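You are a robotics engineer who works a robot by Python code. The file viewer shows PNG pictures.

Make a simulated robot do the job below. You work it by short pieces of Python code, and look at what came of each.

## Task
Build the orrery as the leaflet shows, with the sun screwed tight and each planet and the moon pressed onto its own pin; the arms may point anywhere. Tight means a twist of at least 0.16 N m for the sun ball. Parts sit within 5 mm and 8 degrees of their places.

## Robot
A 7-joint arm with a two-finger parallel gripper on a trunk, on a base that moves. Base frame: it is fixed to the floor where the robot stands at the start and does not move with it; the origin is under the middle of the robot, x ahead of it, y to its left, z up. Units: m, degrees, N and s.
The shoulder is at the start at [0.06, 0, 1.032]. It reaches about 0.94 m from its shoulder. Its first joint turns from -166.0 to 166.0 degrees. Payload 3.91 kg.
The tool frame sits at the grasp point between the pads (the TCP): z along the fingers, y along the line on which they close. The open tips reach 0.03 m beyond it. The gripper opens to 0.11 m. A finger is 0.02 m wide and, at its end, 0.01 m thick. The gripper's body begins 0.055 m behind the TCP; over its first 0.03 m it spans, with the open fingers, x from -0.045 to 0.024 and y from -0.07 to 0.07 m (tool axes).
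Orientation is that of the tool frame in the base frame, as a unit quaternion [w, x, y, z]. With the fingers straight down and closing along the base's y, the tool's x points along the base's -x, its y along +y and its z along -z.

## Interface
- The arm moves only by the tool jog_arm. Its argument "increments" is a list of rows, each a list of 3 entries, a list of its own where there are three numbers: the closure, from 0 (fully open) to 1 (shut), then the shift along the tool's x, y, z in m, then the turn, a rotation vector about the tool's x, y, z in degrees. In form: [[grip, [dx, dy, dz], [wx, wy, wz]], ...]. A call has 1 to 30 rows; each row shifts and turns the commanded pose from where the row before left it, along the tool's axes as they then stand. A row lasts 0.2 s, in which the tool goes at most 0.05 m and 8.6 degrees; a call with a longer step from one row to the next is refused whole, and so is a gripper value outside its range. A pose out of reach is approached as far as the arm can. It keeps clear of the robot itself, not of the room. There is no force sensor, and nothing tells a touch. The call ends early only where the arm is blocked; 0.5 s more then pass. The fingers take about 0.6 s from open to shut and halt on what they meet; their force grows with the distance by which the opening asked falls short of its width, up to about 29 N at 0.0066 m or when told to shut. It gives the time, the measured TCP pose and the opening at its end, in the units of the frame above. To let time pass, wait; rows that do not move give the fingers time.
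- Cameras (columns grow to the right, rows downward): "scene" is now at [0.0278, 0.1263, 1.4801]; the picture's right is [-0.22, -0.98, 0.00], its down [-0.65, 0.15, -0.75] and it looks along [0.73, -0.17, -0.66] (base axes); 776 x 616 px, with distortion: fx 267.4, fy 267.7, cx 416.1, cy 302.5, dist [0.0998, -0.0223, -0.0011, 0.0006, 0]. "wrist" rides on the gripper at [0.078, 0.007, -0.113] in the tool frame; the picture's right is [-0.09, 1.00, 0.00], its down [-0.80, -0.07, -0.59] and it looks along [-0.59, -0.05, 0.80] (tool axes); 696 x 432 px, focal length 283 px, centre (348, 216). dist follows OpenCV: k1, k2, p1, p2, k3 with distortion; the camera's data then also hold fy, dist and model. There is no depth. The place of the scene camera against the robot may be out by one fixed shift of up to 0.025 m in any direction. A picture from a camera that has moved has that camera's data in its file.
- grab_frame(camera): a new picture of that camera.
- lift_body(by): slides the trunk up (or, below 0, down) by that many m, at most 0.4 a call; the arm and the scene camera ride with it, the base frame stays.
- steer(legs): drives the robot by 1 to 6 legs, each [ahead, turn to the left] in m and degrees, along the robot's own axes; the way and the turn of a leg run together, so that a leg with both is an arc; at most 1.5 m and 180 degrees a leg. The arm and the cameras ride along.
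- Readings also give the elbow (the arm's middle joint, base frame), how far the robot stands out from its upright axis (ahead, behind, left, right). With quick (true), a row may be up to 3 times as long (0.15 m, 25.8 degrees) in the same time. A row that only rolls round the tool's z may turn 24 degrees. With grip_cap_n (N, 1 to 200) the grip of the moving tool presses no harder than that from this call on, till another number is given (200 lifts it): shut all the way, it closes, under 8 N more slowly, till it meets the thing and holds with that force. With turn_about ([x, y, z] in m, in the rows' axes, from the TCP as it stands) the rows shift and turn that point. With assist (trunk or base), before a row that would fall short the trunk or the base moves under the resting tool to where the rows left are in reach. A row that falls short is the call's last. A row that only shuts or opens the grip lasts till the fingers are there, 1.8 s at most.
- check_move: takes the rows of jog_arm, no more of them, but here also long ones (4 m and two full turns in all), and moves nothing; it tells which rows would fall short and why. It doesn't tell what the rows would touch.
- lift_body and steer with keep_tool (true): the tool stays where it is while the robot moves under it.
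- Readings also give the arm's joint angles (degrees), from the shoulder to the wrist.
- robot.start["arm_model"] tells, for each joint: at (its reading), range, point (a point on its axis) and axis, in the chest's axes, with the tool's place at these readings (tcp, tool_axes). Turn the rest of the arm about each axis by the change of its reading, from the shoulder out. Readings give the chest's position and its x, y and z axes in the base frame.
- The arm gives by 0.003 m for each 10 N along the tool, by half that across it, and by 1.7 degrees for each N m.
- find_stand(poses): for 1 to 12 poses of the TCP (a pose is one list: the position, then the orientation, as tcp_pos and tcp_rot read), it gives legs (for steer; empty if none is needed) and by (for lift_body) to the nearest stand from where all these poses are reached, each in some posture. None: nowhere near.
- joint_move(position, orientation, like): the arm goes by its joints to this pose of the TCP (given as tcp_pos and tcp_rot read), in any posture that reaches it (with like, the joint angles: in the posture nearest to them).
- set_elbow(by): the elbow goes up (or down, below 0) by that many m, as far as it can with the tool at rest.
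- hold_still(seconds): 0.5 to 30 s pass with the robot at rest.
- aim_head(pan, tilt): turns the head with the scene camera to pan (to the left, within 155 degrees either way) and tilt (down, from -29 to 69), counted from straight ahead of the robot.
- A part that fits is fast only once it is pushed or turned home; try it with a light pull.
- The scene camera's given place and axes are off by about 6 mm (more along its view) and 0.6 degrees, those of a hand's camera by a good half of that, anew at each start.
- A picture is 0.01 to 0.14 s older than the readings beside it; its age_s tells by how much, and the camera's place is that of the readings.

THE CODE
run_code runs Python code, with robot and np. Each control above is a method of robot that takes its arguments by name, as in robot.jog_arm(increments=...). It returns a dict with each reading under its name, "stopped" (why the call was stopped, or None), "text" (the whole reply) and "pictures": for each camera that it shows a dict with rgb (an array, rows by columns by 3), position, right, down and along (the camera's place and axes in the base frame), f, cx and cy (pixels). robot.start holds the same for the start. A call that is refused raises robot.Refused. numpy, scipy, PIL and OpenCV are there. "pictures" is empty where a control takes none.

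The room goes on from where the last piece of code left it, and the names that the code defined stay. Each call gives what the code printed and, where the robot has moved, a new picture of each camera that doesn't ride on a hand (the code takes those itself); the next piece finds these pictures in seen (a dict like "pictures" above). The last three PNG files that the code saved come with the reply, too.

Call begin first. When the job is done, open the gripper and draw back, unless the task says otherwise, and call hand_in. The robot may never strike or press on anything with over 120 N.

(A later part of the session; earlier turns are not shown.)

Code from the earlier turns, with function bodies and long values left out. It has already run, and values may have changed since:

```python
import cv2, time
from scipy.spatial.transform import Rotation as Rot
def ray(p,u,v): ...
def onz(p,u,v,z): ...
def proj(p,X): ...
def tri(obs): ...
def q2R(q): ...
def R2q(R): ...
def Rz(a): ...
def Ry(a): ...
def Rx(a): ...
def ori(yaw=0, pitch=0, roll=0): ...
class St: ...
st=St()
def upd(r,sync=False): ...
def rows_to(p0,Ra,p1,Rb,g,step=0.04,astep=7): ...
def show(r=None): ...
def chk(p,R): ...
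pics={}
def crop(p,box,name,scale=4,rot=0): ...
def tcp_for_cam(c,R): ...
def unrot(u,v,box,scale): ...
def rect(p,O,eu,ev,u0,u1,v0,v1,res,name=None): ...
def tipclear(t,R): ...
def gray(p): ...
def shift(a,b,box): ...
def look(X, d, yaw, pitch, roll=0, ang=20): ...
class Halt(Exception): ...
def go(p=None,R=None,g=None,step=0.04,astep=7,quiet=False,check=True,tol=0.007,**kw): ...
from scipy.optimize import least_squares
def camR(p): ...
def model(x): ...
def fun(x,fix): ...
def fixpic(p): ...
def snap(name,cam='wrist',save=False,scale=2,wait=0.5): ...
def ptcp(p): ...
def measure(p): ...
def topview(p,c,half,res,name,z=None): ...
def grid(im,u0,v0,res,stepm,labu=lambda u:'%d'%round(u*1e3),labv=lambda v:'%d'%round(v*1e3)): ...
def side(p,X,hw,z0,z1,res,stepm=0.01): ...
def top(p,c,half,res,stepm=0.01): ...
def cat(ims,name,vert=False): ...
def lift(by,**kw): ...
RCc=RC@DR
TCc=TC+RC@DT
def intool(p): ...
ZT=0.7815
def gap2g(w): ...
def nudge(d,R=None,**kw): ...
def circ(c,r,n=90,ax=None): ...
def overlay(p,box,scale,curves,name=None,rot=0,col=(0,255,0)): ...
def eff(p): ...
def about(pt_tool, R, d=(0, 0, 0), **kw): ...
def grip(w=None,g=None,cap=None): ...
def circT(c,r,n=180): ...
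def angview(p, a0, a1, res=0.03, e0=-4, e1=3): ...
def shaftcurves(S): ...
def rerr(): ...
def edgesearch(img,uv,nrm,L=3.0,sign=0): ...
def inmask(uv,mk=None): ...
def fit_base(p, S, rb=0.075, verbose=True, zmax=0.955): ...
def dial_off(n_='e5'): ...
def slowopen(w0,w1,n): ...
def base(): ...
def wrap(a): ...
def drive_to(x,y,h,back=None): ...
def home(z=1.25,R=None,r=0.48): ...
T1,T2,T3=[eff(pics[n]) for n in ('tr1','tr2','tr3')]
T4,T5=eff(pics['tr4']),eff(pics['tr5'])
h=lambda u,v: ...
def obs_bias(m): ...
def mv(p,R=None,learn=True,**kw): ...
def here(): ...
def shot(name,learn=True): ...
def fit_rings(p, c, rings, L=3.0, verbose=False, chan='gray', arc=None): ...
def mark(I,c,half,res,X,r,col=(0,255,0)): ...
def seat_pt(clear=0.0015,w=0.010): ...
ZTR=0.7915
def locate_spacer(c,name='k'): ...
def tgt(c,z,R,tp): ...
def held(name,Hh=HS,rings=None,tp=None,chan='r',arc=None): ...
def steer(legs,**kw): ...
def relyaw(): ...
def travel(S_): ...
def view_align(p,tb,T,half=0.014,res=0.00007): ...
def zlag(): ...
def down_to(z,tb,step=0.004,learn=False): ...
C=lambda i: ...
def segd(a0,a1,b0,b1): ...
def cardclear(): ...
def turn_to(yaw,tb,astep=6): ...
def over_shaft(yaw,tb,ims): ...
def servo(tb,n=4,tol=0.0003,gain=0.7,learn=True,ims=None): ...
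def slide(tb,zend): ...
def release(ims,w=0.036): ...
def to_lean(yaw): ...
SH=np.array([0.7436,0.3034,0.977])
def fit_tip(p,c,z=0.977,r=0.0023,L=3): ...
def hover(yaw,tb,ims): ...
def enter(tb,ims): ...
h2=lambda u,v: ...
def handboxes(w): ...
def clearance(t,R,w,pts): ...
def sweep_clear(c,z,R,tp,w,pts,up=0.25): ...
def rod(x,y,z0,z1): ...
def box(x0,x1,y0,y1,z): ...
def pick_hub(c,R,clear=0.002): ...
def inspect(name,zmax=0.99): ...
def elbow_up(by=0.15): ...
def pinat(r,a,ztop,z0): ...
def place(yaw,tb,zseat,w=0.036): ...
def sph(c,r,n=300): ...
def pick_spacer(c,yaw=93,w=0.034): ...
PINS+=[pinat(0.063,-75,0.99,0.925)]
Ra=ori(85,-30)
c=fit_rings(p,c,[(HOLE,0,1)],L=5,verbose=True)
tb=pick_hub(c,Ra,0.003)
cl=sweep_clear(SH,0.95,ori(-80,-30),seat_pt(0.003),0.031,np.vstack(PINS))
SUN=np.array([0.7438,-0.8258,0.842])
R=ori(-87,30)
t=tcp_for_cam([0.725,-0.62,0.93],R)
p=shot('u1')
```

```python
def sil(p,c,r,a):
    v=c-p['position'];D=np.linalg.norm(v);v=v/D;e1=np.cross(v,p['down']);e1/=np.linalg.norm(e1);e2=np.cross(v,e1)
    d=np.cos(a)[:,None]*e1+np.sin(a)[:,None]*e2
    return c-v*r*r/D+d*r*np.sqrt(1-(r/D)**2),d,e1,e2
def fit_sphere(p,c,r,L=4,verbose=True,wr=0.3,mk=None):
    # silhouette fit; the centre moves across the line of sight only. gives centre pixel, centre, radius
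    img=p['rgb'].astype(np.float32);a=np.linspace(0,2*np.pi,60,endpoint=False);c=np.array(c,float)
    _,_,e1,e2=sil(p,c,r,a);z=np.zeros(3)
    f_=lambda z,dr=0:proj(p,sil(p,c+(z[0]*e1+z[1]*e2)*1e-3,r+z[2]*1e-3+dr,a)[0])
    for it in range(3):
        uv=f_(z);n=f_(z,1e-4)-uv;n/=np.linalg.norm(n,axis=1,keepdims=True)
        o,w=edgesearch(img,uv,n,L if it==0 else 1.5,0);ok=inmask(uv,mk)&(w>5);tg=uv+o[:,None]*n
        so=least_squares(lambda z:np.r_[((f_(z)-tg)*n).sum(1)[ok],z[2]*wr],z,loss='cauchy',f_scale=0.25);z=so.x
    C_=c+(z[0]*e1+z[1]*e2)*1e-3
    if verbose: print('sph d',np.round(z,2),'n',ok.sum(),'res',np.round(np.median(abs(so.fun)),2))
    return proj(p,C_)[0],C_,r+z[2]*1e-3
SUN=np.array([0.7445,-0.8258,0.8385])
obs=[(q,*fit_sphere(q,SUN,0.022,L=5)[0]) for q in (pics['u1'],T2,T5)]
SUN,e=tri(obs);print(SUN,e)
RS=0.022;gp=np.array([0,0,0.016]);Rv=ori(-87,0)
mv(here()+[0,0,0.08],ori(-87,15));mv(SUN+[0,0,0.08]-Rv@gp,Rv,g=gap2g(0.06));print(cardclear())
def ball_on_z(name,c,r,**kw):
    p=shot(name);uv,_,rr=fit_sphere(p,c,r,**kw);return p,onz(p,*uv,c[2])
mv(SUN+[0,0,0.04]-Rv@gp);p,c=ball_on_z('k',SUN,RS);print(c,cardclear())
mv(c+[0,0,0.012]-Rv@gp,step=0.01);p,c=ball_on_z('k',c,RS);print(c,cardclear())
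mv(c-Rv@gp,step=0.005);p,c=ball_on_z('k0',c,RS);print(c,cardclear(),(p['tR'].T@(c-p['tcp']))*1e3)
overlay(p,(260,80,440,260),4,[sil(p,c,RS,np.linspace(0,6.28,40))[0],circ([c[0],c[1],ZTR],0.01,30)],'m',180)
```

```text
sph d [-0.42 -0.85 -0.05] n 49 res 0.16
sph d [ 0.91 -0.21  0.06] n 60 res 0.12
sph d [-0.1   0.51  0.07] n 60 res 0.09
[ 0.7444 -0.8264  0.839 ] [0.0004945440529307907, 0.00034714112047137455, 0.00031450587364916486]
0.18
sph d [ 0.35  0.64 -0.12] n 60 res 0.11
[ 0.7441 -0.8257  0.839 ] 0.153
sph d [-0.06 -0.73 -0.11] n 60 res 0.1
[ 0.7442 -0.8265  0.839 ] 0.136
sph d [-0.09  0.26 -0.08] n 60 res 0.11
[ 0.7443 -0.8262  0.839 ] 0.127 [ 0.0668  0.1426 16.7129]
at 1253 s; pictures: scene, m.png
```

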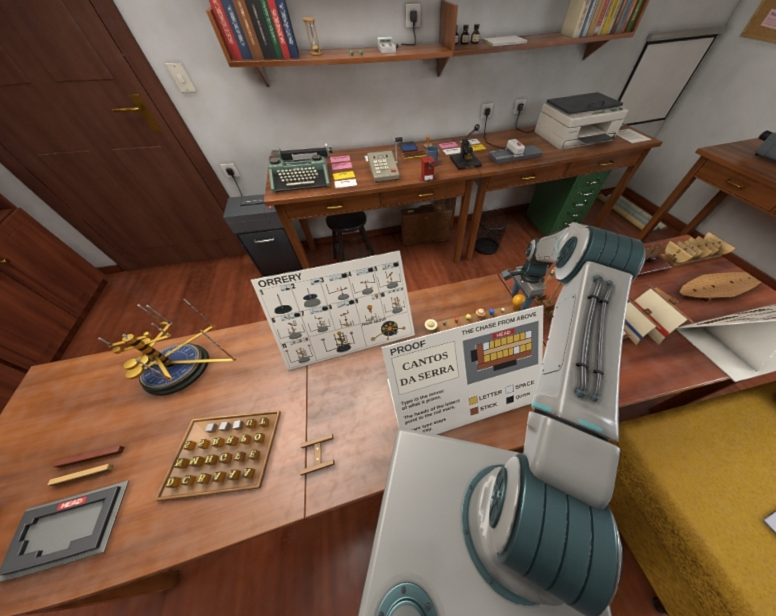

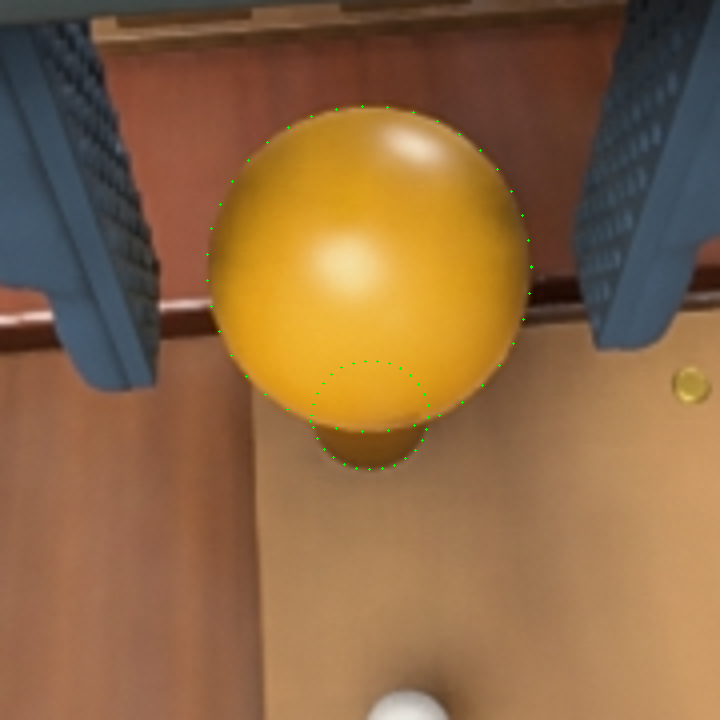

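```python
cS=p['tR'].T@(c-p['tcp']);LS=0.0475
grip(g=1,cap=25);p1=shot('k1')
mv(here()+[0,0,0.012],step=0.003);mv(here()+[0,0,0.03],step=0.01)
def sun_in_hand(name,cS):
    p=shot(name);X=p['tcp']+p['tR']@cS;uv,_,_=fit_sphere(p,X,RS,L=3,verbose=False);X=onz(p,*uv,X[2])
    v=p['position']-X;a0=np.degrees(np.arctan2(v[1],v[0]))
    N_=fit_rings(p,X-[0,0,LS],[(0.01,0,0)],L=2.5,verbose=True,chan='rgb',arc=a0+np.linspace(-60,60,30))
    a,b_=p['tR'].T@(X-p['tcp']),p['tR'].T@(N_-p['tcp']);print('ball',a*1e3,'foot',b_*1e3)
    return p,a,b_
def sunview(p,a,b_,box=(280,100,420,250),sc=3.5):
    return overlay(p,box,sc,[sil(p,p['tcp']+p['tR']@a,RS,np.linspace(0,6.28,40))[0],circ(p['tcp']+p['tR']@b_,0.01,30)],None,180)
p2,cS2,fS=sun_in_hand('k2',cS)
cat([sunview(p1,cS2,fS),sunview(p2,cS2,fS)],'m')
```

```text
gap 0.0405
fit d [ 0.13  0.21 -0.22] n 30 res 0.05
ball [ 0.1399 -0.3957 16.7142] foot [ 0.2082 -0.1552 64.2142]
at 1258 s; pictures: scene, m.png
```

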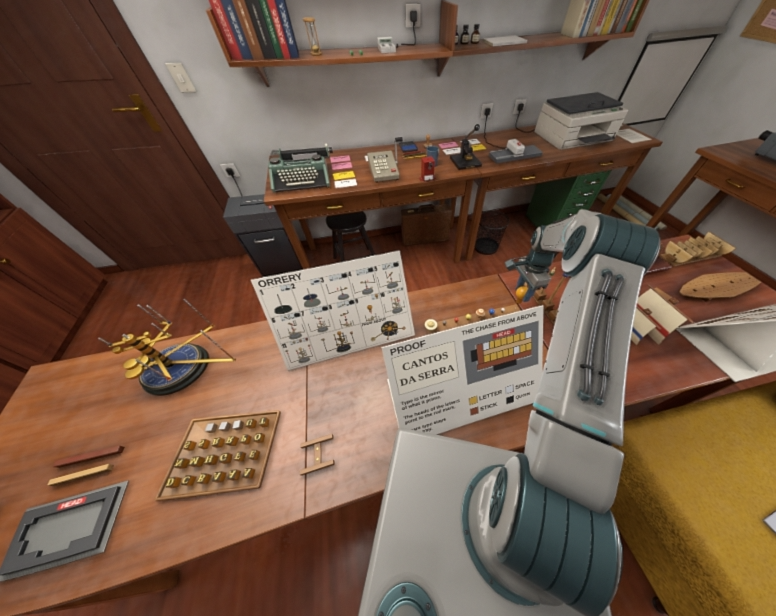

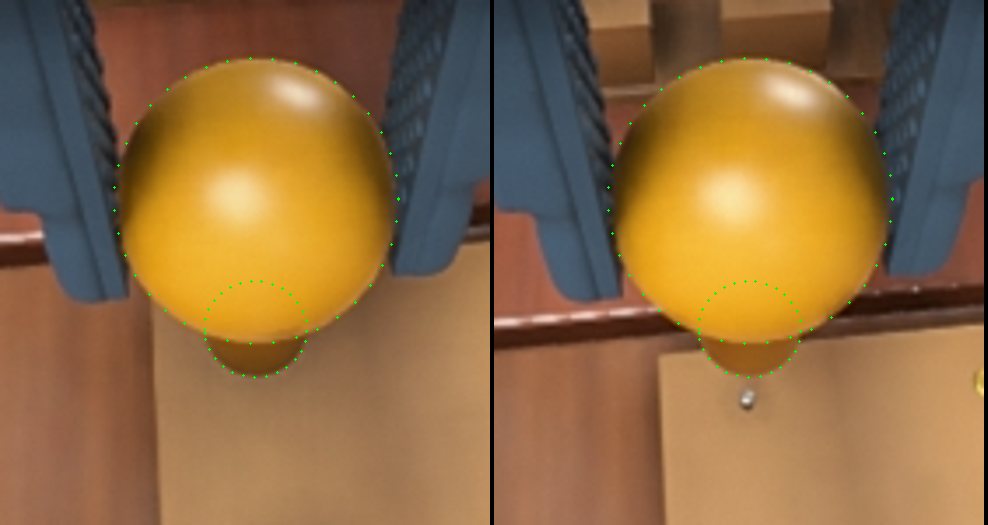

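```python
go(st.p+[0,0.01,0.22],step=0.03,quiet=True)
go([0.64,-0.68,1.17],step=0.03,quiet=True)
travel((0.13,0.17,5))
def rollto(yaw,tp,astep=8):
    y0=relyaw() if not hasattr(st,'yaw') or st.yaw is None else st.yaw
    n=max(1,int(np.ceil(abs(yaw-y0)/60)));X=here()+st.R@tp
    for y in np.linspace(y0,yaw,n+1)[1:]:
        R=ori(y,0);go(X-st.b-R@tp,R,astep=astep,quiet=True)
mv(tgt(SH,1.06,st.R,fS),step=0.03);elbow_up()
mv(tgt(SH,1.06,ori(relyaw(),0),fS),ori(relyaw(),0))
rollto(80,fS);print(st.last['joint angles'])
mv(tgt(SH-st.R[:,0]*0.02,0.99,st.R,fS),step=0.015)
p,cS2,fS=sun_in_hand('u2',cS2)
cat([overlay(p,(270,60,430,250),4,[circ(SH,0.003,16),circ([SH[0],SH[1],0.9655],0.011,30),circ(p['tcp']+p['tR']@fS,0.01,30)],None,180)],'m')
```

```text
base [0.1199, 0.167, 5.4] gap 0.0405 q [13.8, 10.8, 15.6, 105.2, -3.1, 64.7, 68.2]
elbow [0.4286, 0.198, 1.4421] [1.6, 35.7, 14.7, 80.3, -9.2, 65.4, 79.6] [-1.6 -1.9 -0.1]
[19.4, 42.8, 46.0, 79.9, -31.3, 70.4, -45.5]
fit d [-0.04  0.18 -0.15] n 30 res 0.07
ball [ 0.2229 -0.2892 16.7143] foot [-0.0391 -0.2098 64.2138]
at 1285 s; pictures: scene, m.png
```

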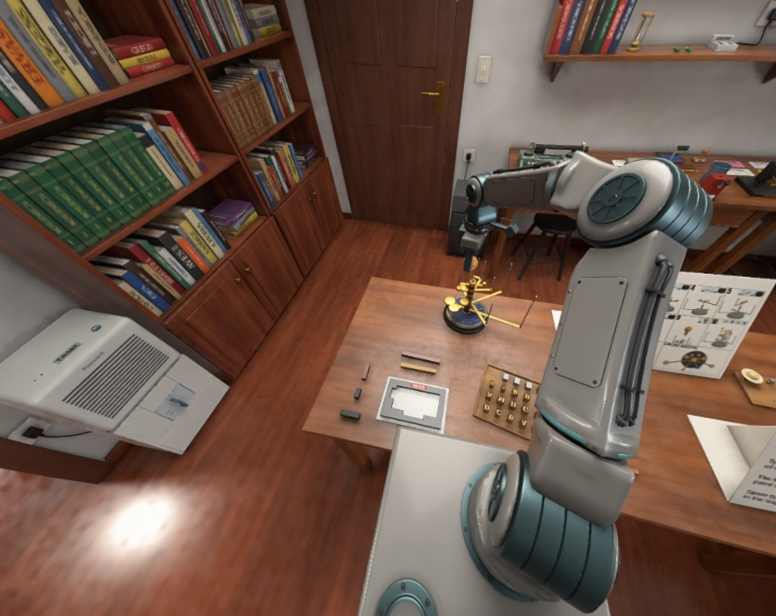

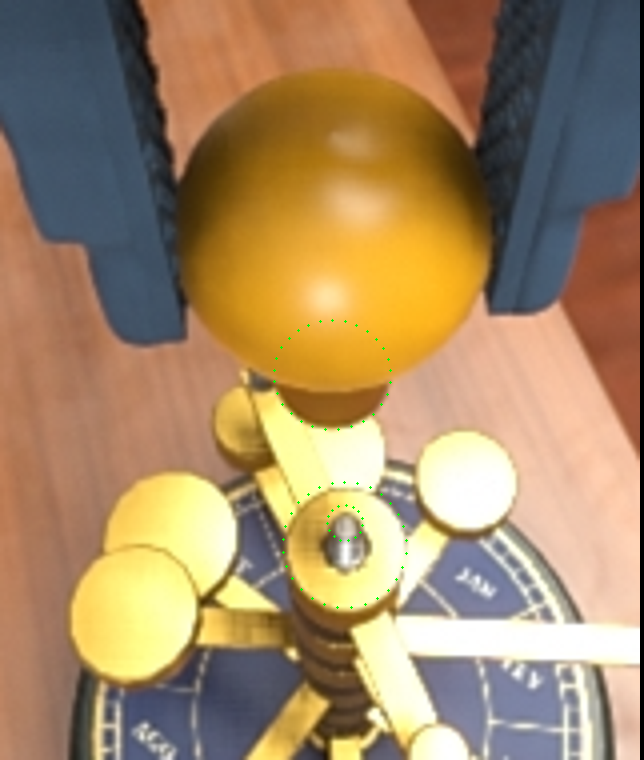

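```python
def roll(deg,dz=0,stp=15,g=None,**kw):
    n=int(np.ceil(abs(deg)/stp));g=st.g if g is None else g
    rows=[[g,[0,0,dz/n],[0,0,deg/n]]]*n
    for i in range(0,n,30): r=upd(robot.jog_arm(increments=rows[i:i+30],**kw))
    st.p=st.p+st.R[:,2]*dz;st.R=st.R@Rz(deg);st.g=g
    if r['stopped'] or 'out of reach' in r['text'] or np.degrees(Rot.from_matrix(st.R.T@st.mR).magnitude())>4: print(r['text']);raise Halt('roll')
    return r
ZH=0.9648
def hub_off(name='u3',learn=True):
    p=shot(name,learn);F=p['tcp']+p['tR']@fS;v=p['position']-F;a0=np.degrees(np.arctan2(v[1],v[0]))
    X=fit_rings(p,[F[0],F[1],ZH],[(0.0106,0,0)],L=3,chan='rgb',arc=a0+np.linspace(-75,75,40))
    e=X-F;print('yaw %.0f'%relyaw(),'hub',X[:2],'off',np.round(e[:2]*1e3,2),'tool',np.round((p['tR'].T@e)[:2]*1e3,2),'zf %.4f'%F[2],st.last['joint angles'])
    return p,e,overlay(p,(315,105,385,165),4,[circ(X,0.0106,30),circ(F,0.01,30)],None,180)
mv(tgt(SH,0.99,st.R,fS),step=0.01)
ims=[]
p,e,I=hub_off();ims.append(I)
for d in (-90,90,90,-90):
    roll(d);p,e,I=hub_off();ims.append(I)
cat(ims,'m')
```

```text
yaw 80 hub [0.7434 0.3029] off [-0.99 -0.75] tool [0.88 0.87] zf 0.9892 [18.3, 46.8, 42.6, 84.3, -33.9, 62.3, -43.6]
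yaw 170 hub [0.745  0.3049] off [0.1  0.67] tool [-0.11 -0.58] zf 0.9891 [27.1, 55.3, 60.8, 84.5, -49.8, 69.5, -123.9]
yaw 80 hub [0.7434 0.3035] off [-0.86 -0.43] tool [0.58 0.66] zf 0.9891 [19.1, 47.4, 44.0, 84.1, -35.0, 63.0, -43.3]
yaw -10 hub [0.743  0.3039] off [-1.36  0.02] tool [ 1.25 -0.3 ] zf 0.9892 [7.3, 41.8, 23.5, 84.1, -18.0, 57.9, 35.2]
yaw 80 hub [0.7438 0.3027] off [-0.67 -1.22] tool [1.37 0.41] zf 0.9892 [18.6, 47.0, 42.9, 84.2, -34.0, 62.4, -43.7]
at 1296 s; pictures: scene, m.png
```

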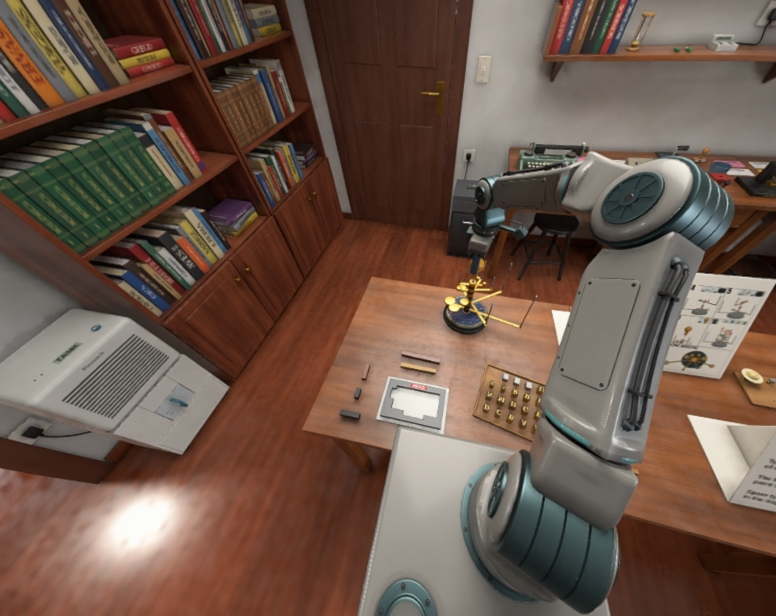

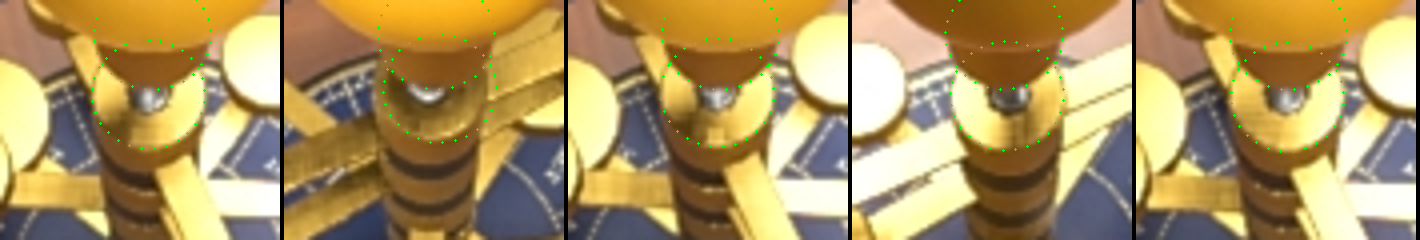

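```python
nudge([-0.0007,-0.0005,0])
roll(-70)
ims=[]
down_to(0.981,fS,0.003);p,e,I=hub_off();ims.append(I)
def zfoot(name='z'):
    p=snap(name);Rt=camR(p)@RCc.T;t=p['position']-Rt@TCc
    return ((t+st.mp)/2+st.mR@fS)[2]
for z in (0.978,0.976,0.974):
    down_to(z,fS,0.002);zf=zfoot();print('cmd',z,'foot %.4f'%zf,rerr())
    ims.append(overlay('z',(315,105,385,165),4,[],None,180))
    if zf-z>0.0018: break
cat(ims,'m')
```

```text
yaw 150 hub [0.7434 0.303 ] off [-0.45 -0.6 ] tool [-0.13  0.79] zf 0.9811 [25.6, 53.8, 57.2, 85.0, -47.4, 67.3, -105.6]
cmd 0.978 foot 0.9792 [ 0.0593  0.2213 -0.3438]
cmd 0.976 foot 0.9763 [ 0.0296  0.1107 -0.3438]
cmd 0.974 foot 0.9744 [ 0.17    0.1917 -0.3438]
at 1302 s; pictures: scene, m.png
```

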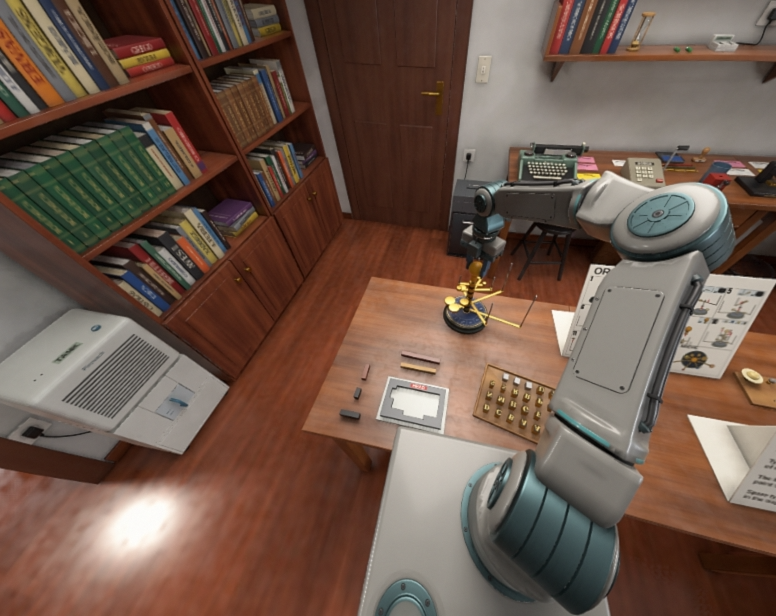

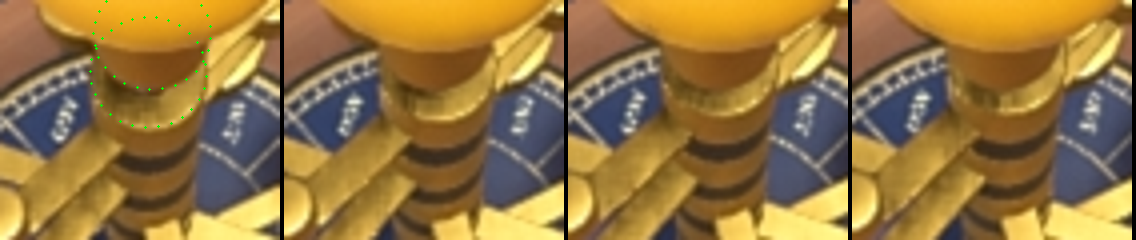

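```python
def ball_px(p):
    X=p['tcp']+p['tR']@cS2;uv,_,_=fit_sphere(eff(p),X,RS,L=3,verbose=False);return uv
uv0=ball_px(pics['u3']);print(uv0)
ims=[]
for z in (0.9725,0.971,0.9695,0.968):
    down_to(z,fS,0.002);zf=zfoot();print('cmd',z,'foot %.4f'%zf,rerr(),ball_px(pics['z'])-uv0,st.last['finger_gap'])
    ims.append(overlay('z',(315,105,385,165),4,[],None,180))
    if zf-z>0.0017: break
cat(ims,'m')
```

```text
[346.5669 192.3746]
cmd 0.9725 foot 0.9727 [ 0.0296  0.1107 -0.3438] [-0.1245 -0.1198] 0.0405
cmd 0.971 foot 0.9705 [ 0.0296  0.1107 -0.3438] [-0.1798 -0.3462] 0.0409
cmd 0.9695 foot 0.9705 [ 0.0296  0.1107 -0.3438] [-0.2169 -0.3345] 0.0409
cmd 0.968 foot 0.9705 [ 0.0593  0.2213 -0.3438] [-0.2795 -0.4011] 0.0409
at 1306 s; pictures: scene, m.png
```

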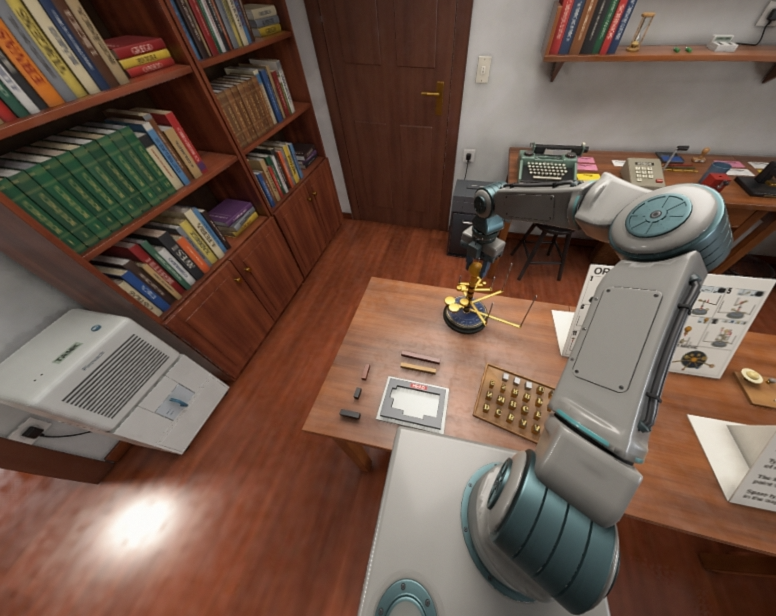

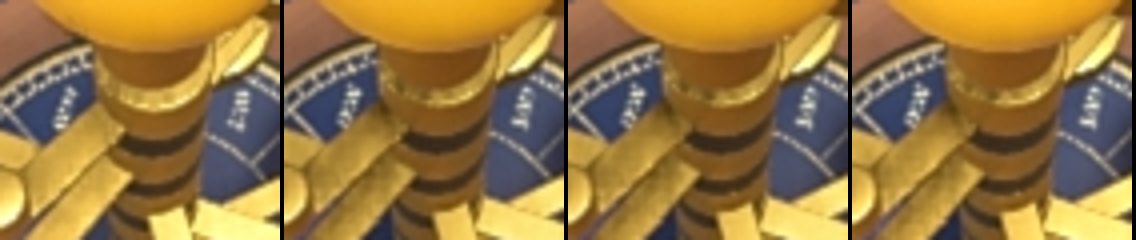

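```python
down_to(0.969,fS,0.002)
ims=[];log=[]
for k in range(4):
    roll(45,dz=0.00015,stp=9);zf=zfoot();zc=(here()+st.R@fS)[2]
    print('yaw %.0f cmd %.4f foot %.4f'%(relyaw(),zc,zf),np.round(rerr(),2),np.round(ball_px(pics['z'])-uv0,2),st.last['finger_gap'],np.round((st.mp-here())[:2]*1e3,1))
    ims.append(overlay('z',(300,85,400,165),3,[],None,180))
    if abs(rerr()).max()>1.2: break
cat(ims,'m')
```

```text
yaw 105 cmd 0.9688 foot 0.9705 [0.16 0.02 0.05] [-0.17 -0.11] 0.0409 [-0.1  1. ]
yaw 60 cmd 0.9687 foot 0.9705 [ 0.11 -0.2   0.16] [-0.18  0.03] 0.0409 [-0.   0.9]
yaw 15 cmd 0.9685 foot 0.9711 [ 0.01 -0.11  0.07] [-0.19  0.35] 0.0409 [0.1 0.9]
yaw -30 cmd 0.9684 foot 0.9701 [0.03 0.11 0.13] [-0.17  0.35] 0.0409 [0.1 0.7]
at 1314 s; pictures: scene, m.png
```

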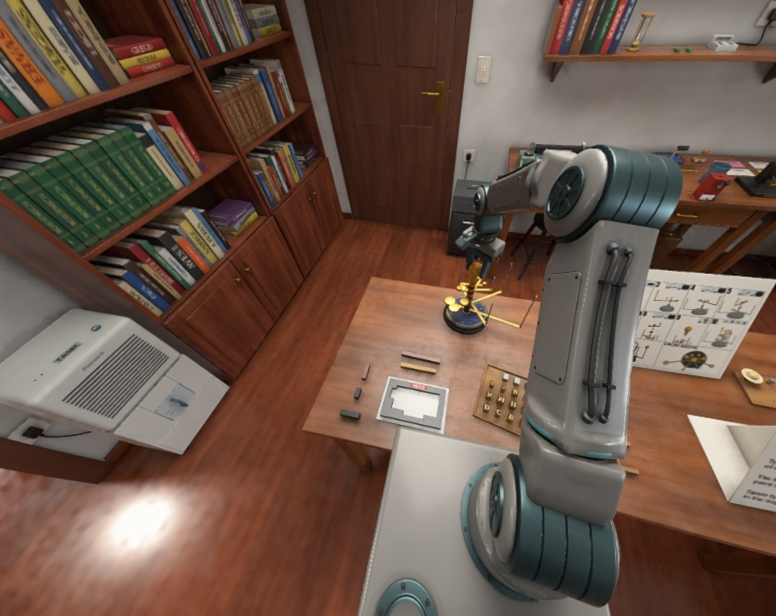

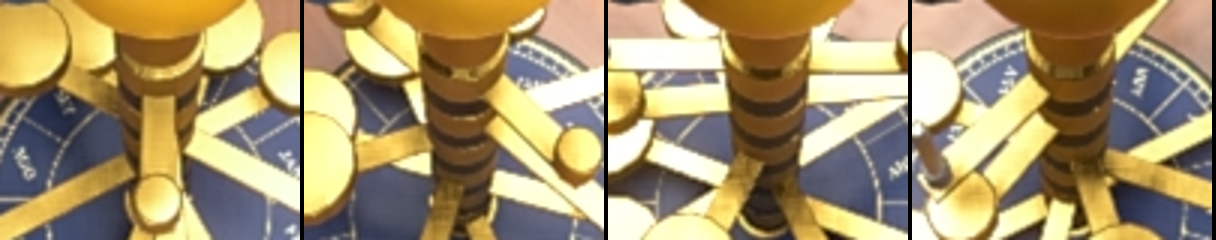

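```python
def status(tag=''):
    zf=zfoot();zc=(here()+st.R@fS)[2]
    print(tag,'yaw %.0f cmd %.4f foot %.4f'%(relyaw(),zc,zf),np.round(rerr(),2),np.round(ball_px(pics['z'])-uv0,2),st.last['finger_gap'],np.round((st.mp-here())[:2]*1e3,1),st.last['joint angles'][6]);return zf
for k in range(2):
    roll(55,dz=0.00015,stp=9);status()
for z in (0.970,0.9715,0.973):
    down_to(z,fS,0.002);status('pull')
down_to(0.970,fS,0.002);status()
```

```text
yaw -85 cmd 0.9682 foot 0.9704 [0.   0.   0.06] [-0.05  0.19] 0.0409 [-0.1  0.6] 100.5
 yaw -140 cmd 0.9681 foot 0.9696 [-0.04  0.11 -0.24] [-0.08 -0.12] 0.0409 [-0.2  0.6] 148.1
pull yaw -140 cmd 0.9700 foot 0.9696 [-0.04  0.11 -0.24] [-0.11 -0.07] 0.0409 [-0.2  0.7] 148.1
pull yaw -140 cmd 0.9715 foot 0.9696 [ 0.    0.   -0.24] [-0.06  0.02] 0.0409 [-0.2  0.6] 148.0
pull yaw -140 cmd 0.9730 foot 0.9696 [ 0.    0.   -0.24] [-0.06  0.04] 0.0409 [-0.2  0.7] 148.1
 yaw -140 cmd 0.9700 foot 0.9696 [ 0.11  0.04 -0.24] [0.01 0.21] 0.0409 [-0.1  0.7] 148.0
at 1322 s; pictures: scene
```

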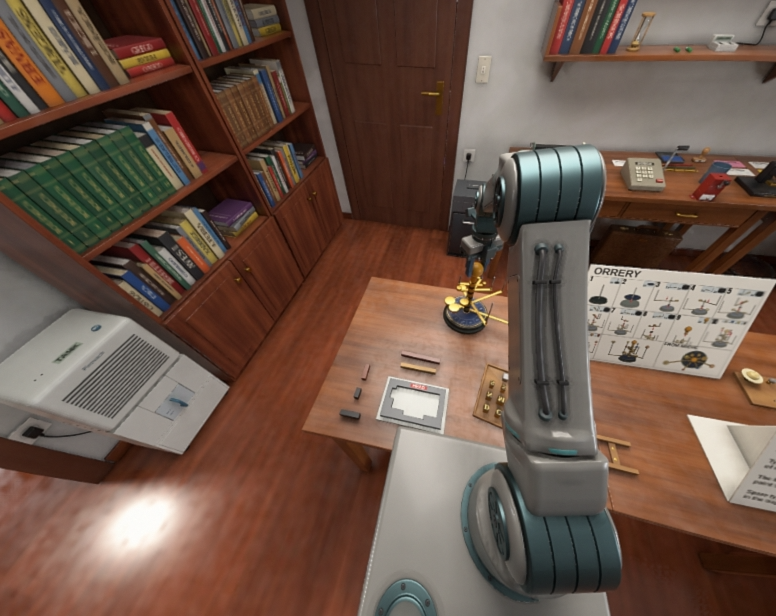

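```python
st.foot=0.9696
def regrip(back=290,cap=10):
    grip(0.058,cap=200)
    roll(-back,stp=20)
    down_to(st.foot-0.0003,fS,0.002)
    for i in range(3):
        p=shot('k');X=p['tcp']+p['tR']@cS2;X[2]=st.foot+LS;uv,_,_=fit_sphere(p,X,RS,L=3,verbose=False);X=onz(p,*uv,X[2])
        e=X-(p['tcp']+p['tR']@np.array([0,-0.0003,cS2[2]]))
        if np.linalg.norm(e[:2])<0.0006 or i==2: break
        nudge([*(e[:2]*0.7),0])
    print('ball',X,'off',np.round(e*1e3,1),end=' ')
    grip(g=1,cap=cap)
def stroke(n=5,deg=58):
    for k in range(n):
        roll(deg,dz=deg/360*0.001,stp=10);zf=status()
        if rerr()[2]<-0.6 or abs(rerr()).max()>1.5: return zf,True
    return zf,False
regrip();zf,hit=stroke();st.foot-=0.0008
if not hit:
    regrip();zf,hit=stroke();st.foot-=0.0008
overlay('z',(280,60,420,250),3,[],'m',180)
```

```text
gap 0.0578
ball [0.7434 0.3024 1.0171] off [-0.6  0.1 -0.4] gap 0.0419
 yaw 92 cmd 0.9698 foot 0.9709 [ 0.   -0.16 -0.11] [0.07 0.42] 0.0419 [-0.1 -0.1] -53.4
 yaw 34 cmd 0.9696 foot 0.9706 [-0.25  0.04  0.54] [-0.01  0.68] 0.0413 [-1.6  0.8] -1.7
 yaw -24 cmd 0.9695 foot 0.9711 [0.02 0.11 0.35] [-0.11  0.53] 0.0413 [-1.4  1.6] 47.8
 yaw -82 cmd 0.9693 foot 0.9696 [0.06 0.25 0.13] [-0.01  0.04] 0.0413 [-0.5  2.2] 97.7
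 yaw -140 cmd 0.9692 foot 0.9699 [0.24 0.33 0.12] [0.   0.21] 0.0413 [-0.1  1.8] 148.0
gap 0.0583
ball [0.7443 0.3015 1.0163] off [-0.3  0.1  0. ] gap 0.0417
 yaw 92 cmd 0.9686 foot 0.9693 [-0.24 -0.25  0.38] [0.17 1.62] 0.0416 [-0.4  0.7] -53.1
 yaw 34 cmd 0.9685 foot 0.9695 [-0.33 -0.1   0.17] [0.08 1.77] 0.0413 [-1.5  2.4] -2.6
 yaw -24 cmd 0.9683 foot 0.9690 [-0.22  0.05  0.37] [-0.1   0.91] 0.0413 [-0.2  1.6] 48.4
 yaw -82 cmd 0.9681 foot 0.9695 [-0.09  0.08  0.38] [0.11 0.61] 0.0413 [0.4 1.9] 98.8
 yaw -140 cmd 0.9680 foot 0.9703 [0.24 0.33 0.27] [-0.07  0.47] 0.0413 [-1.7  3.1] 147.8
at 1362 s; pictures: scene, m.png
```

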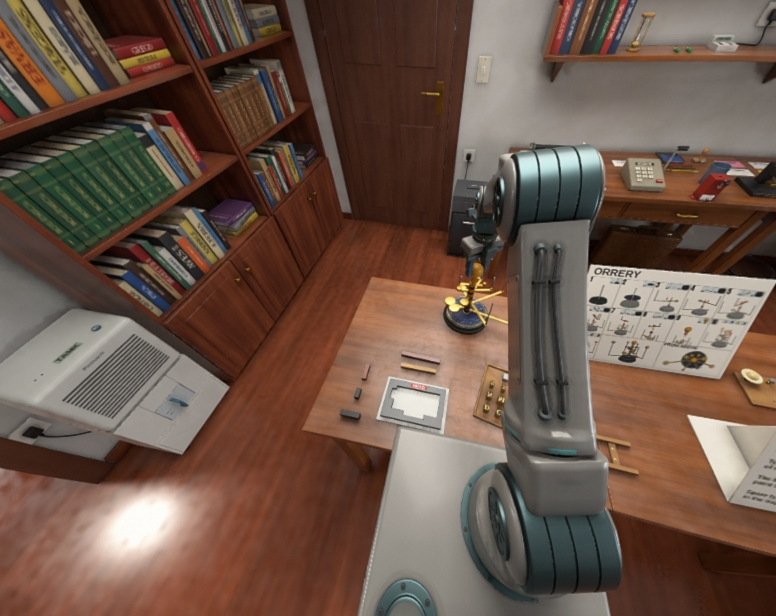

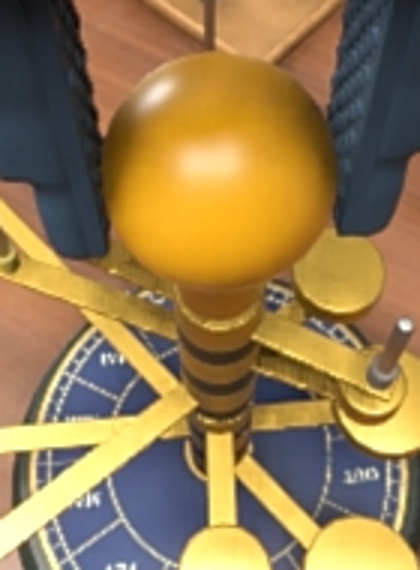

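```python
def side_look(name,cam=(0.52,0.36,0.968),yaw=-14,pitch=68):
    R=ori(yaw,pitch);t=tcp_for_cam(cam,R)
    go([0.58,0.33,1.16],ori(0,10),quiet=True,astep=8,g=0)
    mv(t+[0,0,0.08],R);mv(t,R);p=shot(name)
    return p
grip(0.06,cap=200);nudge([0,0,0.08]);roll(-140,stp=20)
R=ori(-14,68);t=tcp_for_cam((0.52,0.36,0.968),R)
ob=np.vstack(PINS+[pinat(0.04,100,0.99,0.95),sph([SH[0],SH[1],1.015],0.022),circ([0.70,0.318,0.914],0.015)]);print(t,clearance(t,R,0.11,ob));assert clearance(t,R,0.11,ob)>0.02
p=side_look('u4');side(p,SH,0.04,0.93,1.05,0.00012,0.005).save('m.png')
```

```text
gap 0.0605
[0.6481 0.32   0.998 ] 0.01821199113183271
Traceback (most recent call last):
  File "code98", line 9, in <module>
    ob=np.vstack(PINS+[pinat(0.04,100,0.99,0.95),sph([SH[0],SH[1],1.015],0.022),circ([0.70,0.318,0.914],0.015)]);print(t,clearance(t,R,0.11,ob));assert clearance(t,R,0.11,ob)>0.02
                                                                                                                                                        ^^^^^^^^^^^^^^^^^^^^^^^^^^^
AssertionError
at 1366 s; pictures: scene
```

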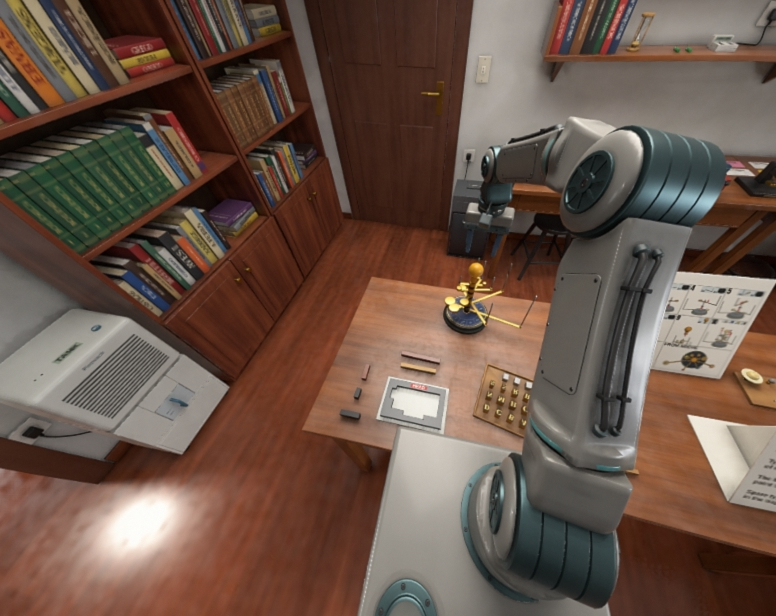

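```python
cam=(0.525,0.395,0.968);R=ori(-22,68);t=tcp_for_cam(cam,R);print(clearance(t,R,0.11,ob));assert clearance(t,R,0.11,ob)>0.02
p=side_look('u4',cam,-22);side(p,SH,0.04,0.93,1.05,0.00012,0.005).save('m.png')
```

```text
0.03537122095025214
at 1372 s; pictures: scene, m.png
```

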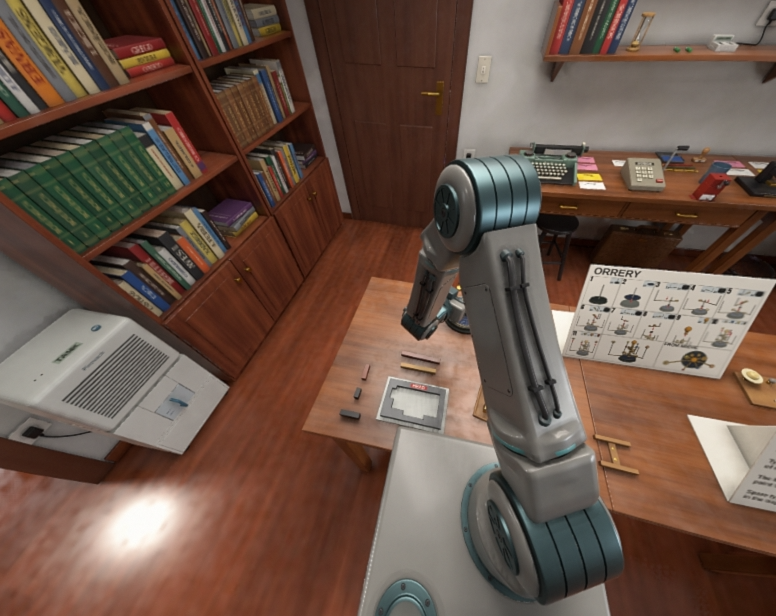

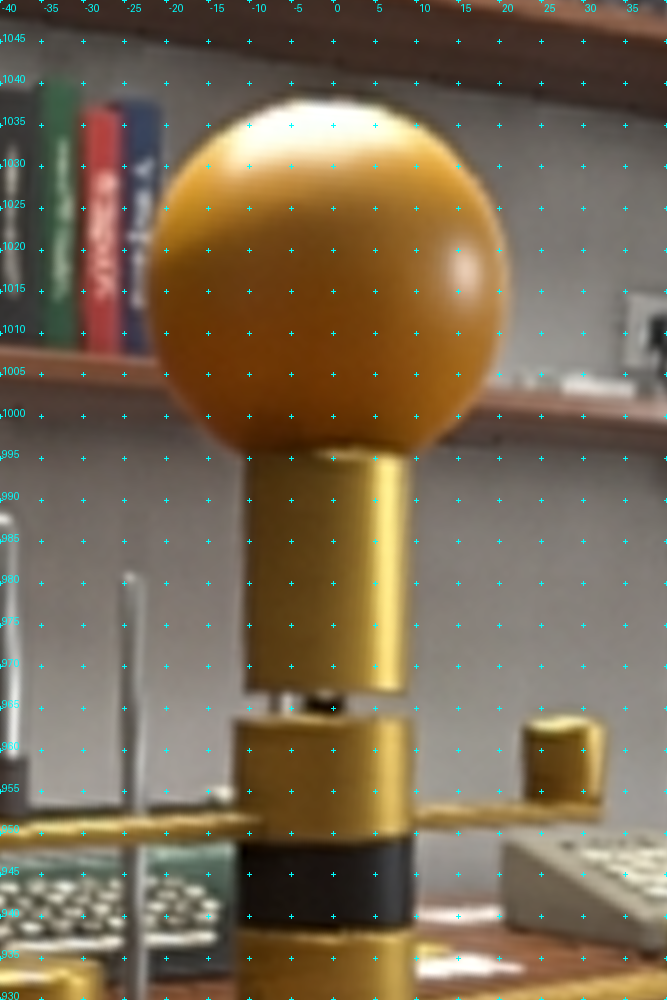

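```python
def to_sun(yaw=150):
    go(st.p+[0,0,0.1],quiet=True)
    go([0.62,0.32,1.16],ori(0,10),quiet=True,astep=8,g=gap2g(0.058))
    mv(tgt(SH,1.05,ori(0,0),fS),ori(0,0));elbow_up();mv(tgt(SH,1.05,ori(0,0),fS),ori(0,0))
    roll(-yaw,stp=20);mv(tgt(SH,1.0,st.R,fS),step=0.02);shot('k');mv(tgt(SH,0.98,st.R,fS),step=0.01);shot('k')
def centre_close(cap=10):
    for i in range(2):
        mv(tgt(SH,st.foot-0.0003,st.R,np.array([0,-0.0003,fS[2]])),step=0.005);p=shot('k')
    X=p['tcp']+p['tR']@cS2;X[2]=st.foot+0.048;uv,_,_=fit_sphere(p,X,RS,L=3,verbose=False);X=onz(p,*uv,X[2])
    e=p['tR'].T@(X-p['tcp'])-[0,-0.0003,0];print('ball',X,'tool',np.round(e*1e3,1),end=' ')
    if abs(e[1])>0.0005: nudge(st.R@[0,e[1]*0.7,0])
    grip(g=1,cap=cap)
def regrip(back=290,cap=10):
    grip(0.058,cap=200);roll(-back,stp=20);st.bw=0.5;centre_close(cap)
st.foot=0.967
to_sun();centre_close();zf,hit=stroke();st.foot-=0.0009
if not hit:
    regrip();zf,hit=stroke();st.foot-=0.0009
overlay('z',(280,60,420,250),3,[],'m',180)
```

```text
elbow [0.4258, 0.2058, 1.4353] [-1.2, 35.9, 10.6, 81.0, -6.8, 63.7, 18.1] [1.4 4.5 1.4]
ball [0.7432 0.3037 1.015 ] tool [-0.2 -0.6 15.7] gap 0.0417
 yaw 92 cmd 0.9663 foot 0.9664 [-0.16 -0.    0.22] [-0.13  2.6 ] 0.0417 [ 0.1 -0.4] -64.0
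 yaw 34 cmd 0.9662 foot 0.9663 [-0.03  0.11  0.17] [-0.12  2.76] 0.0413 [-0.1 -0.2] -14.0
 yaw -24 cmd 0.9660 foot 0.9665 [-0.06  0.25  0.24] [-0.13  2.63] 0.0413 [-0.1 -0.1] 35.6
 yaw -82 cmd 0.9659 foot 0.9666 [0.  0.  0.3] [-0.02  1.97] 0.0413 [ 0.1 -0.2] 86.5
 yaw -140 cmd 0.9657 foot 0.9667 [0.36 0.01 0.12] [-0.18  1.55] 0.0413 [ 0.1 -0.3] 136.3
gap 0.0581
ball [0.744  0.3036 1.0141] tool [ 0.2 -0.6 16. ] gap 0.0416
 yaw 92 cmd 0.9657 foot 0.9655 [0.07 0.41 0.22] [-0.03  2.06] 0.0413 [-0.3  1.3] -63.5
 yaw 34 cmd 0.9656 foot 0.9659 [0.11 0.03 0.76] [-0.18  1.78] 0.0413 [-0.4  1.4] -13.1
 yaw -24 cmd 0.9654 foot 0.9660 [-0.18  0.27  0.71] [-0.37  0.98] 0.0413 [0.  1.3] 36.3
 yaw -82 cmd 0.9652 foot 0.9663 [-0.1   0.24  0.62] [-0.13  1.01] 0.0413 [-0.2  1.1] 86.2
 yaw -140 cmd 0.9651 foot 0.9656 [-0.03 -0.25  0.01] [-0.01  2.2 ] 0.0419 [0.7 0.5] 137.0
at 1420 s; pictures: scene, m.png
```

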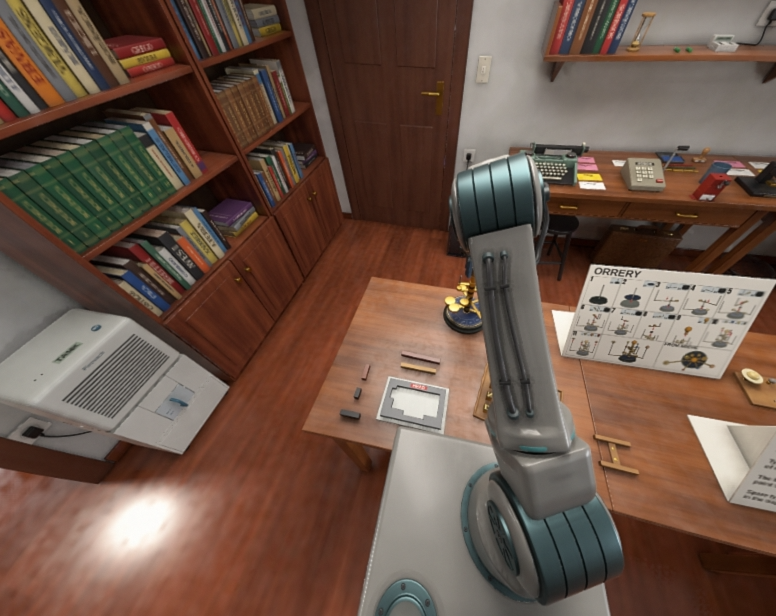

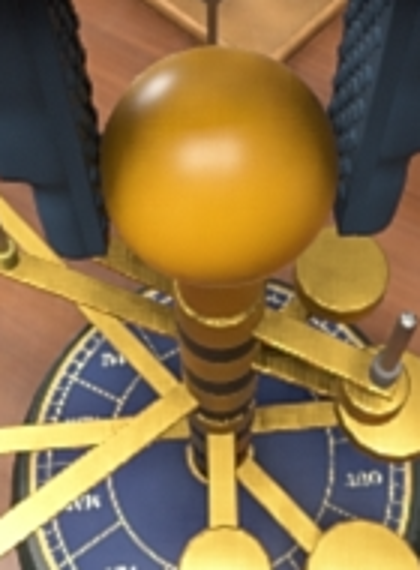

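```python
print(rerr());grip(0.058,cap=200);print('open',rerr())
roll(-290,stp=20);st.bw=0.5;print(rerr());centre_close(10);print(rerr())
ims=[]
for k in range(10):
    roll(29,dz=0.00008,stp=6);zf=status()
    if k%2==1: ims.append(top(eff(pics['z']),[SH[0],SH[1],0.95],0.06,0.0005,0.02))
    if rerr()[2]<-0.6 or abs(rerr()).max()>1.5: break
cat(ims,'m')
```

```text
[-0.0293 -0.2545  0.0142]
gap 0.0577
open [ 0.0392 -0.1077  0.3764]
[-0.1701 -0.1918  0.2689]
ball [0.7431 0.304  1.0132] tool [-0.8  0.2 16.2] gap 0.0417
[-0.17   -0.1917  0.4901]
 yaw 121 cmd 0.9651 foot 0.9658 [-0.06 -0.1   0.59] [0.08 3.47] 0.0423 [ 1.8 -1.4] -89.0
 yaw 92 cmd 0.9650 foot 0.9653 [-0.09  0.24  0.46] [-0.    2.37] 0.0432 [-1. -1.] -63.9
 yaw 63 cmd 0.9649 foot 0.9647 [-0.26 -0.02  0.23] [-0.19  1.7 ] 0.0434 [0.3 1. ] -38.3
 yaw 34 cmd 0.9648 foot 0.9646 [-0.11 -0.03  0.03] [-0.32  1.27] 0.0426 [-0.7  0.5] -13.5
 yaw 5 cmd 0.9648 foot 0.9650 [-0.12  0.11  0.3 ] [-0.35  1.5 ] 0.0415 [-0.8  0. ] 11.5
 yaw -24 cmd 0.9647 foot 0.9642 [0.  0.  0.6] [-0.41 -0.07] 0.0422 [ 0.5 -0.5] 36.7
 yaw -53 cmd 0.9646 foot 0.9652 [ 0.21 -0.1   0.49] [-0.01  2.1 ] 0.043 [ 0.9 -0.5] 61.6
 yaw -82 cmd 0.9645 foot 0.9647 [ 0.02 -0.32  0.3 ] [-0.15  2.3 ] 0.0432 [ 0.8 -0.5] 86.6
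 yaw -111 cmd 0.9644 foot 0.9642 [ 0.13 -0.19 -0.06] [0.2 4.3] 0.0429 [-0.5  1.4] 111.1
 yaw -140 cmd 0.9644 foot 0.9657 [-0.04  0.11  0.01] [-0.1   2.67] 0.0415 [0.  1.7] 136.2
at 1451 s; pictures: scene, m.png
```

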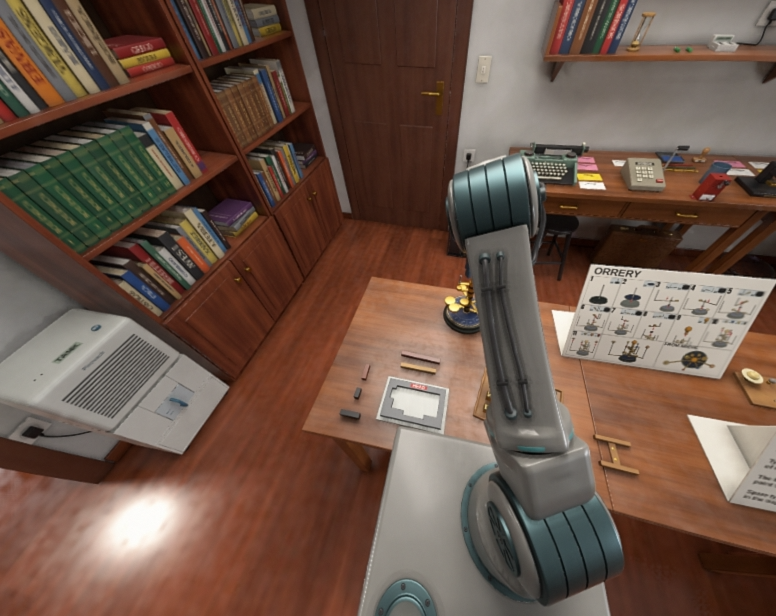

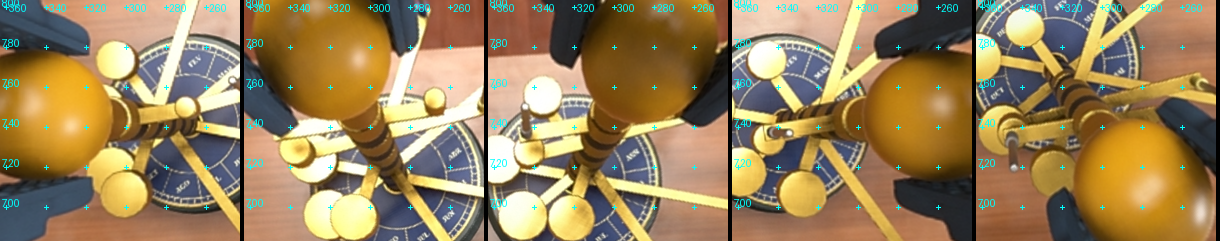

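```python
def cam_turn(a,b):
    # small rigid motion of the hand between two wrist pictures, from tracked points on the table plane and the room
    ga,gb=[cv2.cvtColor(q['rgb'],cv2.COLOR_RGB2GRAY) for q in (a,b)]
    mk=np.zeros((432,696),np.uint8);mk[5:245,5:690]=255;mk[140:,225:475]=0;mk[:,290:410]=0
    k0=cv2.goodFeaturesToTrack(ga,400,0.003,5,mask=mk);k1,s_,_=cv2.calcOpticalFlowPyrLK(ga,gb,k0,None,winSize=(15,15),maxLevel=1)
    k0,k1=k0[s_[:,0]==1,0],k1[s_[:,0]==1,0];ea=eff(a)
    X=np.array([onz(ea,u,v,ZT) for u,v in k0]);off=(X[:,0]>0.9)|(X[:,1]>0.68)
    X[off]=np.array([onz(ea,u,v,0.2) for u,v in k0[off]]).reshape(-1,3)
    Xt=(X-ea['tcp'])@ea['tR'];q=intool(a)
    f_=lambda z:np.r_[(proj(q,(Xt-z[3:]*1e-3)@Rot.from_rotvec(z[:3],degrees=True).as_matrix())-k1).ravel(),z[3:]*0.2]
    so=least_squares(f_,np.zeros(6),loss='cauchy',f_scale=0.1);return np.round(so.x,2),len(k0),np.round(np.median(abs(so.fun)),2)
a=snap('q1');r1=rerr();q1_=st.last['joint angles'];grip(0.058,cap=200);b_=snap('q2');print(r1,rerr(),q1_,st.last['joint angles']);print(cam_turn(a,b_))
```

```text
gap 0.0578
[-0.0392  0.1077  0.1219] [-0.1469  0.0685  0.4842] [-26.6, 44.7, -29.0, 85.5, 24.3, 56.0, 136.2] [-26.6, 44.7, -29.1, 85.5, 24.3, 55.9, 136.4]
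(array([-0.04,  0.08,  0.22, -0.39,  0.79, -0.22]), 340, np.float64(0.36))
at 1453 s; pictures: scene
```

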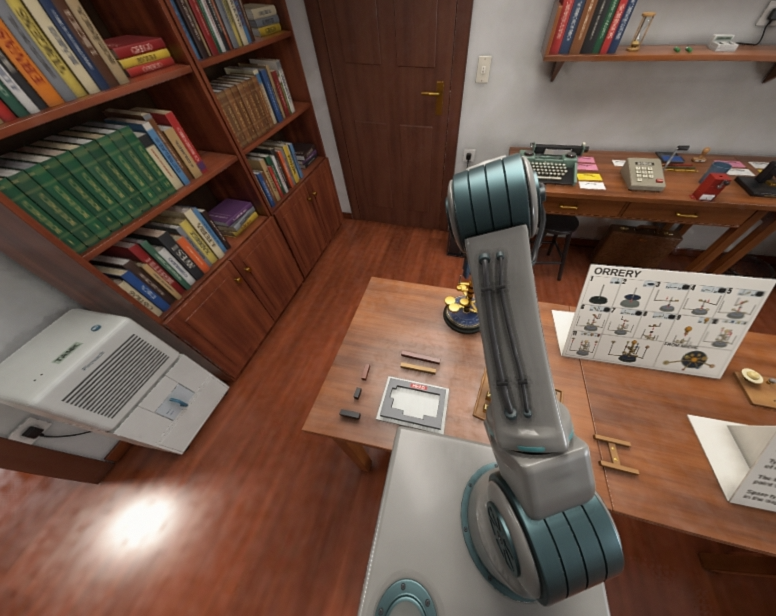

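```python
roll(-140,stp=20);st.bw=0.5;st.foot=0.9652
ref0=shot('q0')
centre_close(18);print(rerr())
for k in range(8):
    roll(5,stp=2.5);print(k,np.round(rerr(),2),st.last['finger_gap'],st.last['joint angles'][6])
    if rerr()[2]<-0.7: break
a=snap('q1',wait=0);r1=rerr();grip(0.058,cap=200);b_=snap('q2');print(r1,rerr());print(cam_turn(a,b_))
cat([top(eff(q),[SH[0],SH[1],0.826],0.11,0.0004,0.02) for q in (ref0,b_)],'m')
```

```text
ball [0.7444 0.3037 1.0132] tool [-0.7  0.4 15.9] gap 0.0422
[-0.     -0.1146  0.573 ]
0 [ 0.11 -0.12 -0.76] 0.0425 19.0
gap 0.0576
[ 0.1095 -0.1195 -0.7578] [ 0.1095 -0.1195  0.3872]
(array([-0.  , -0.12,  0.99,  1.58, -0.18,  0.02]), 171, np.float64(0.54))
at 1462 s; pictures: scene, m.png
```

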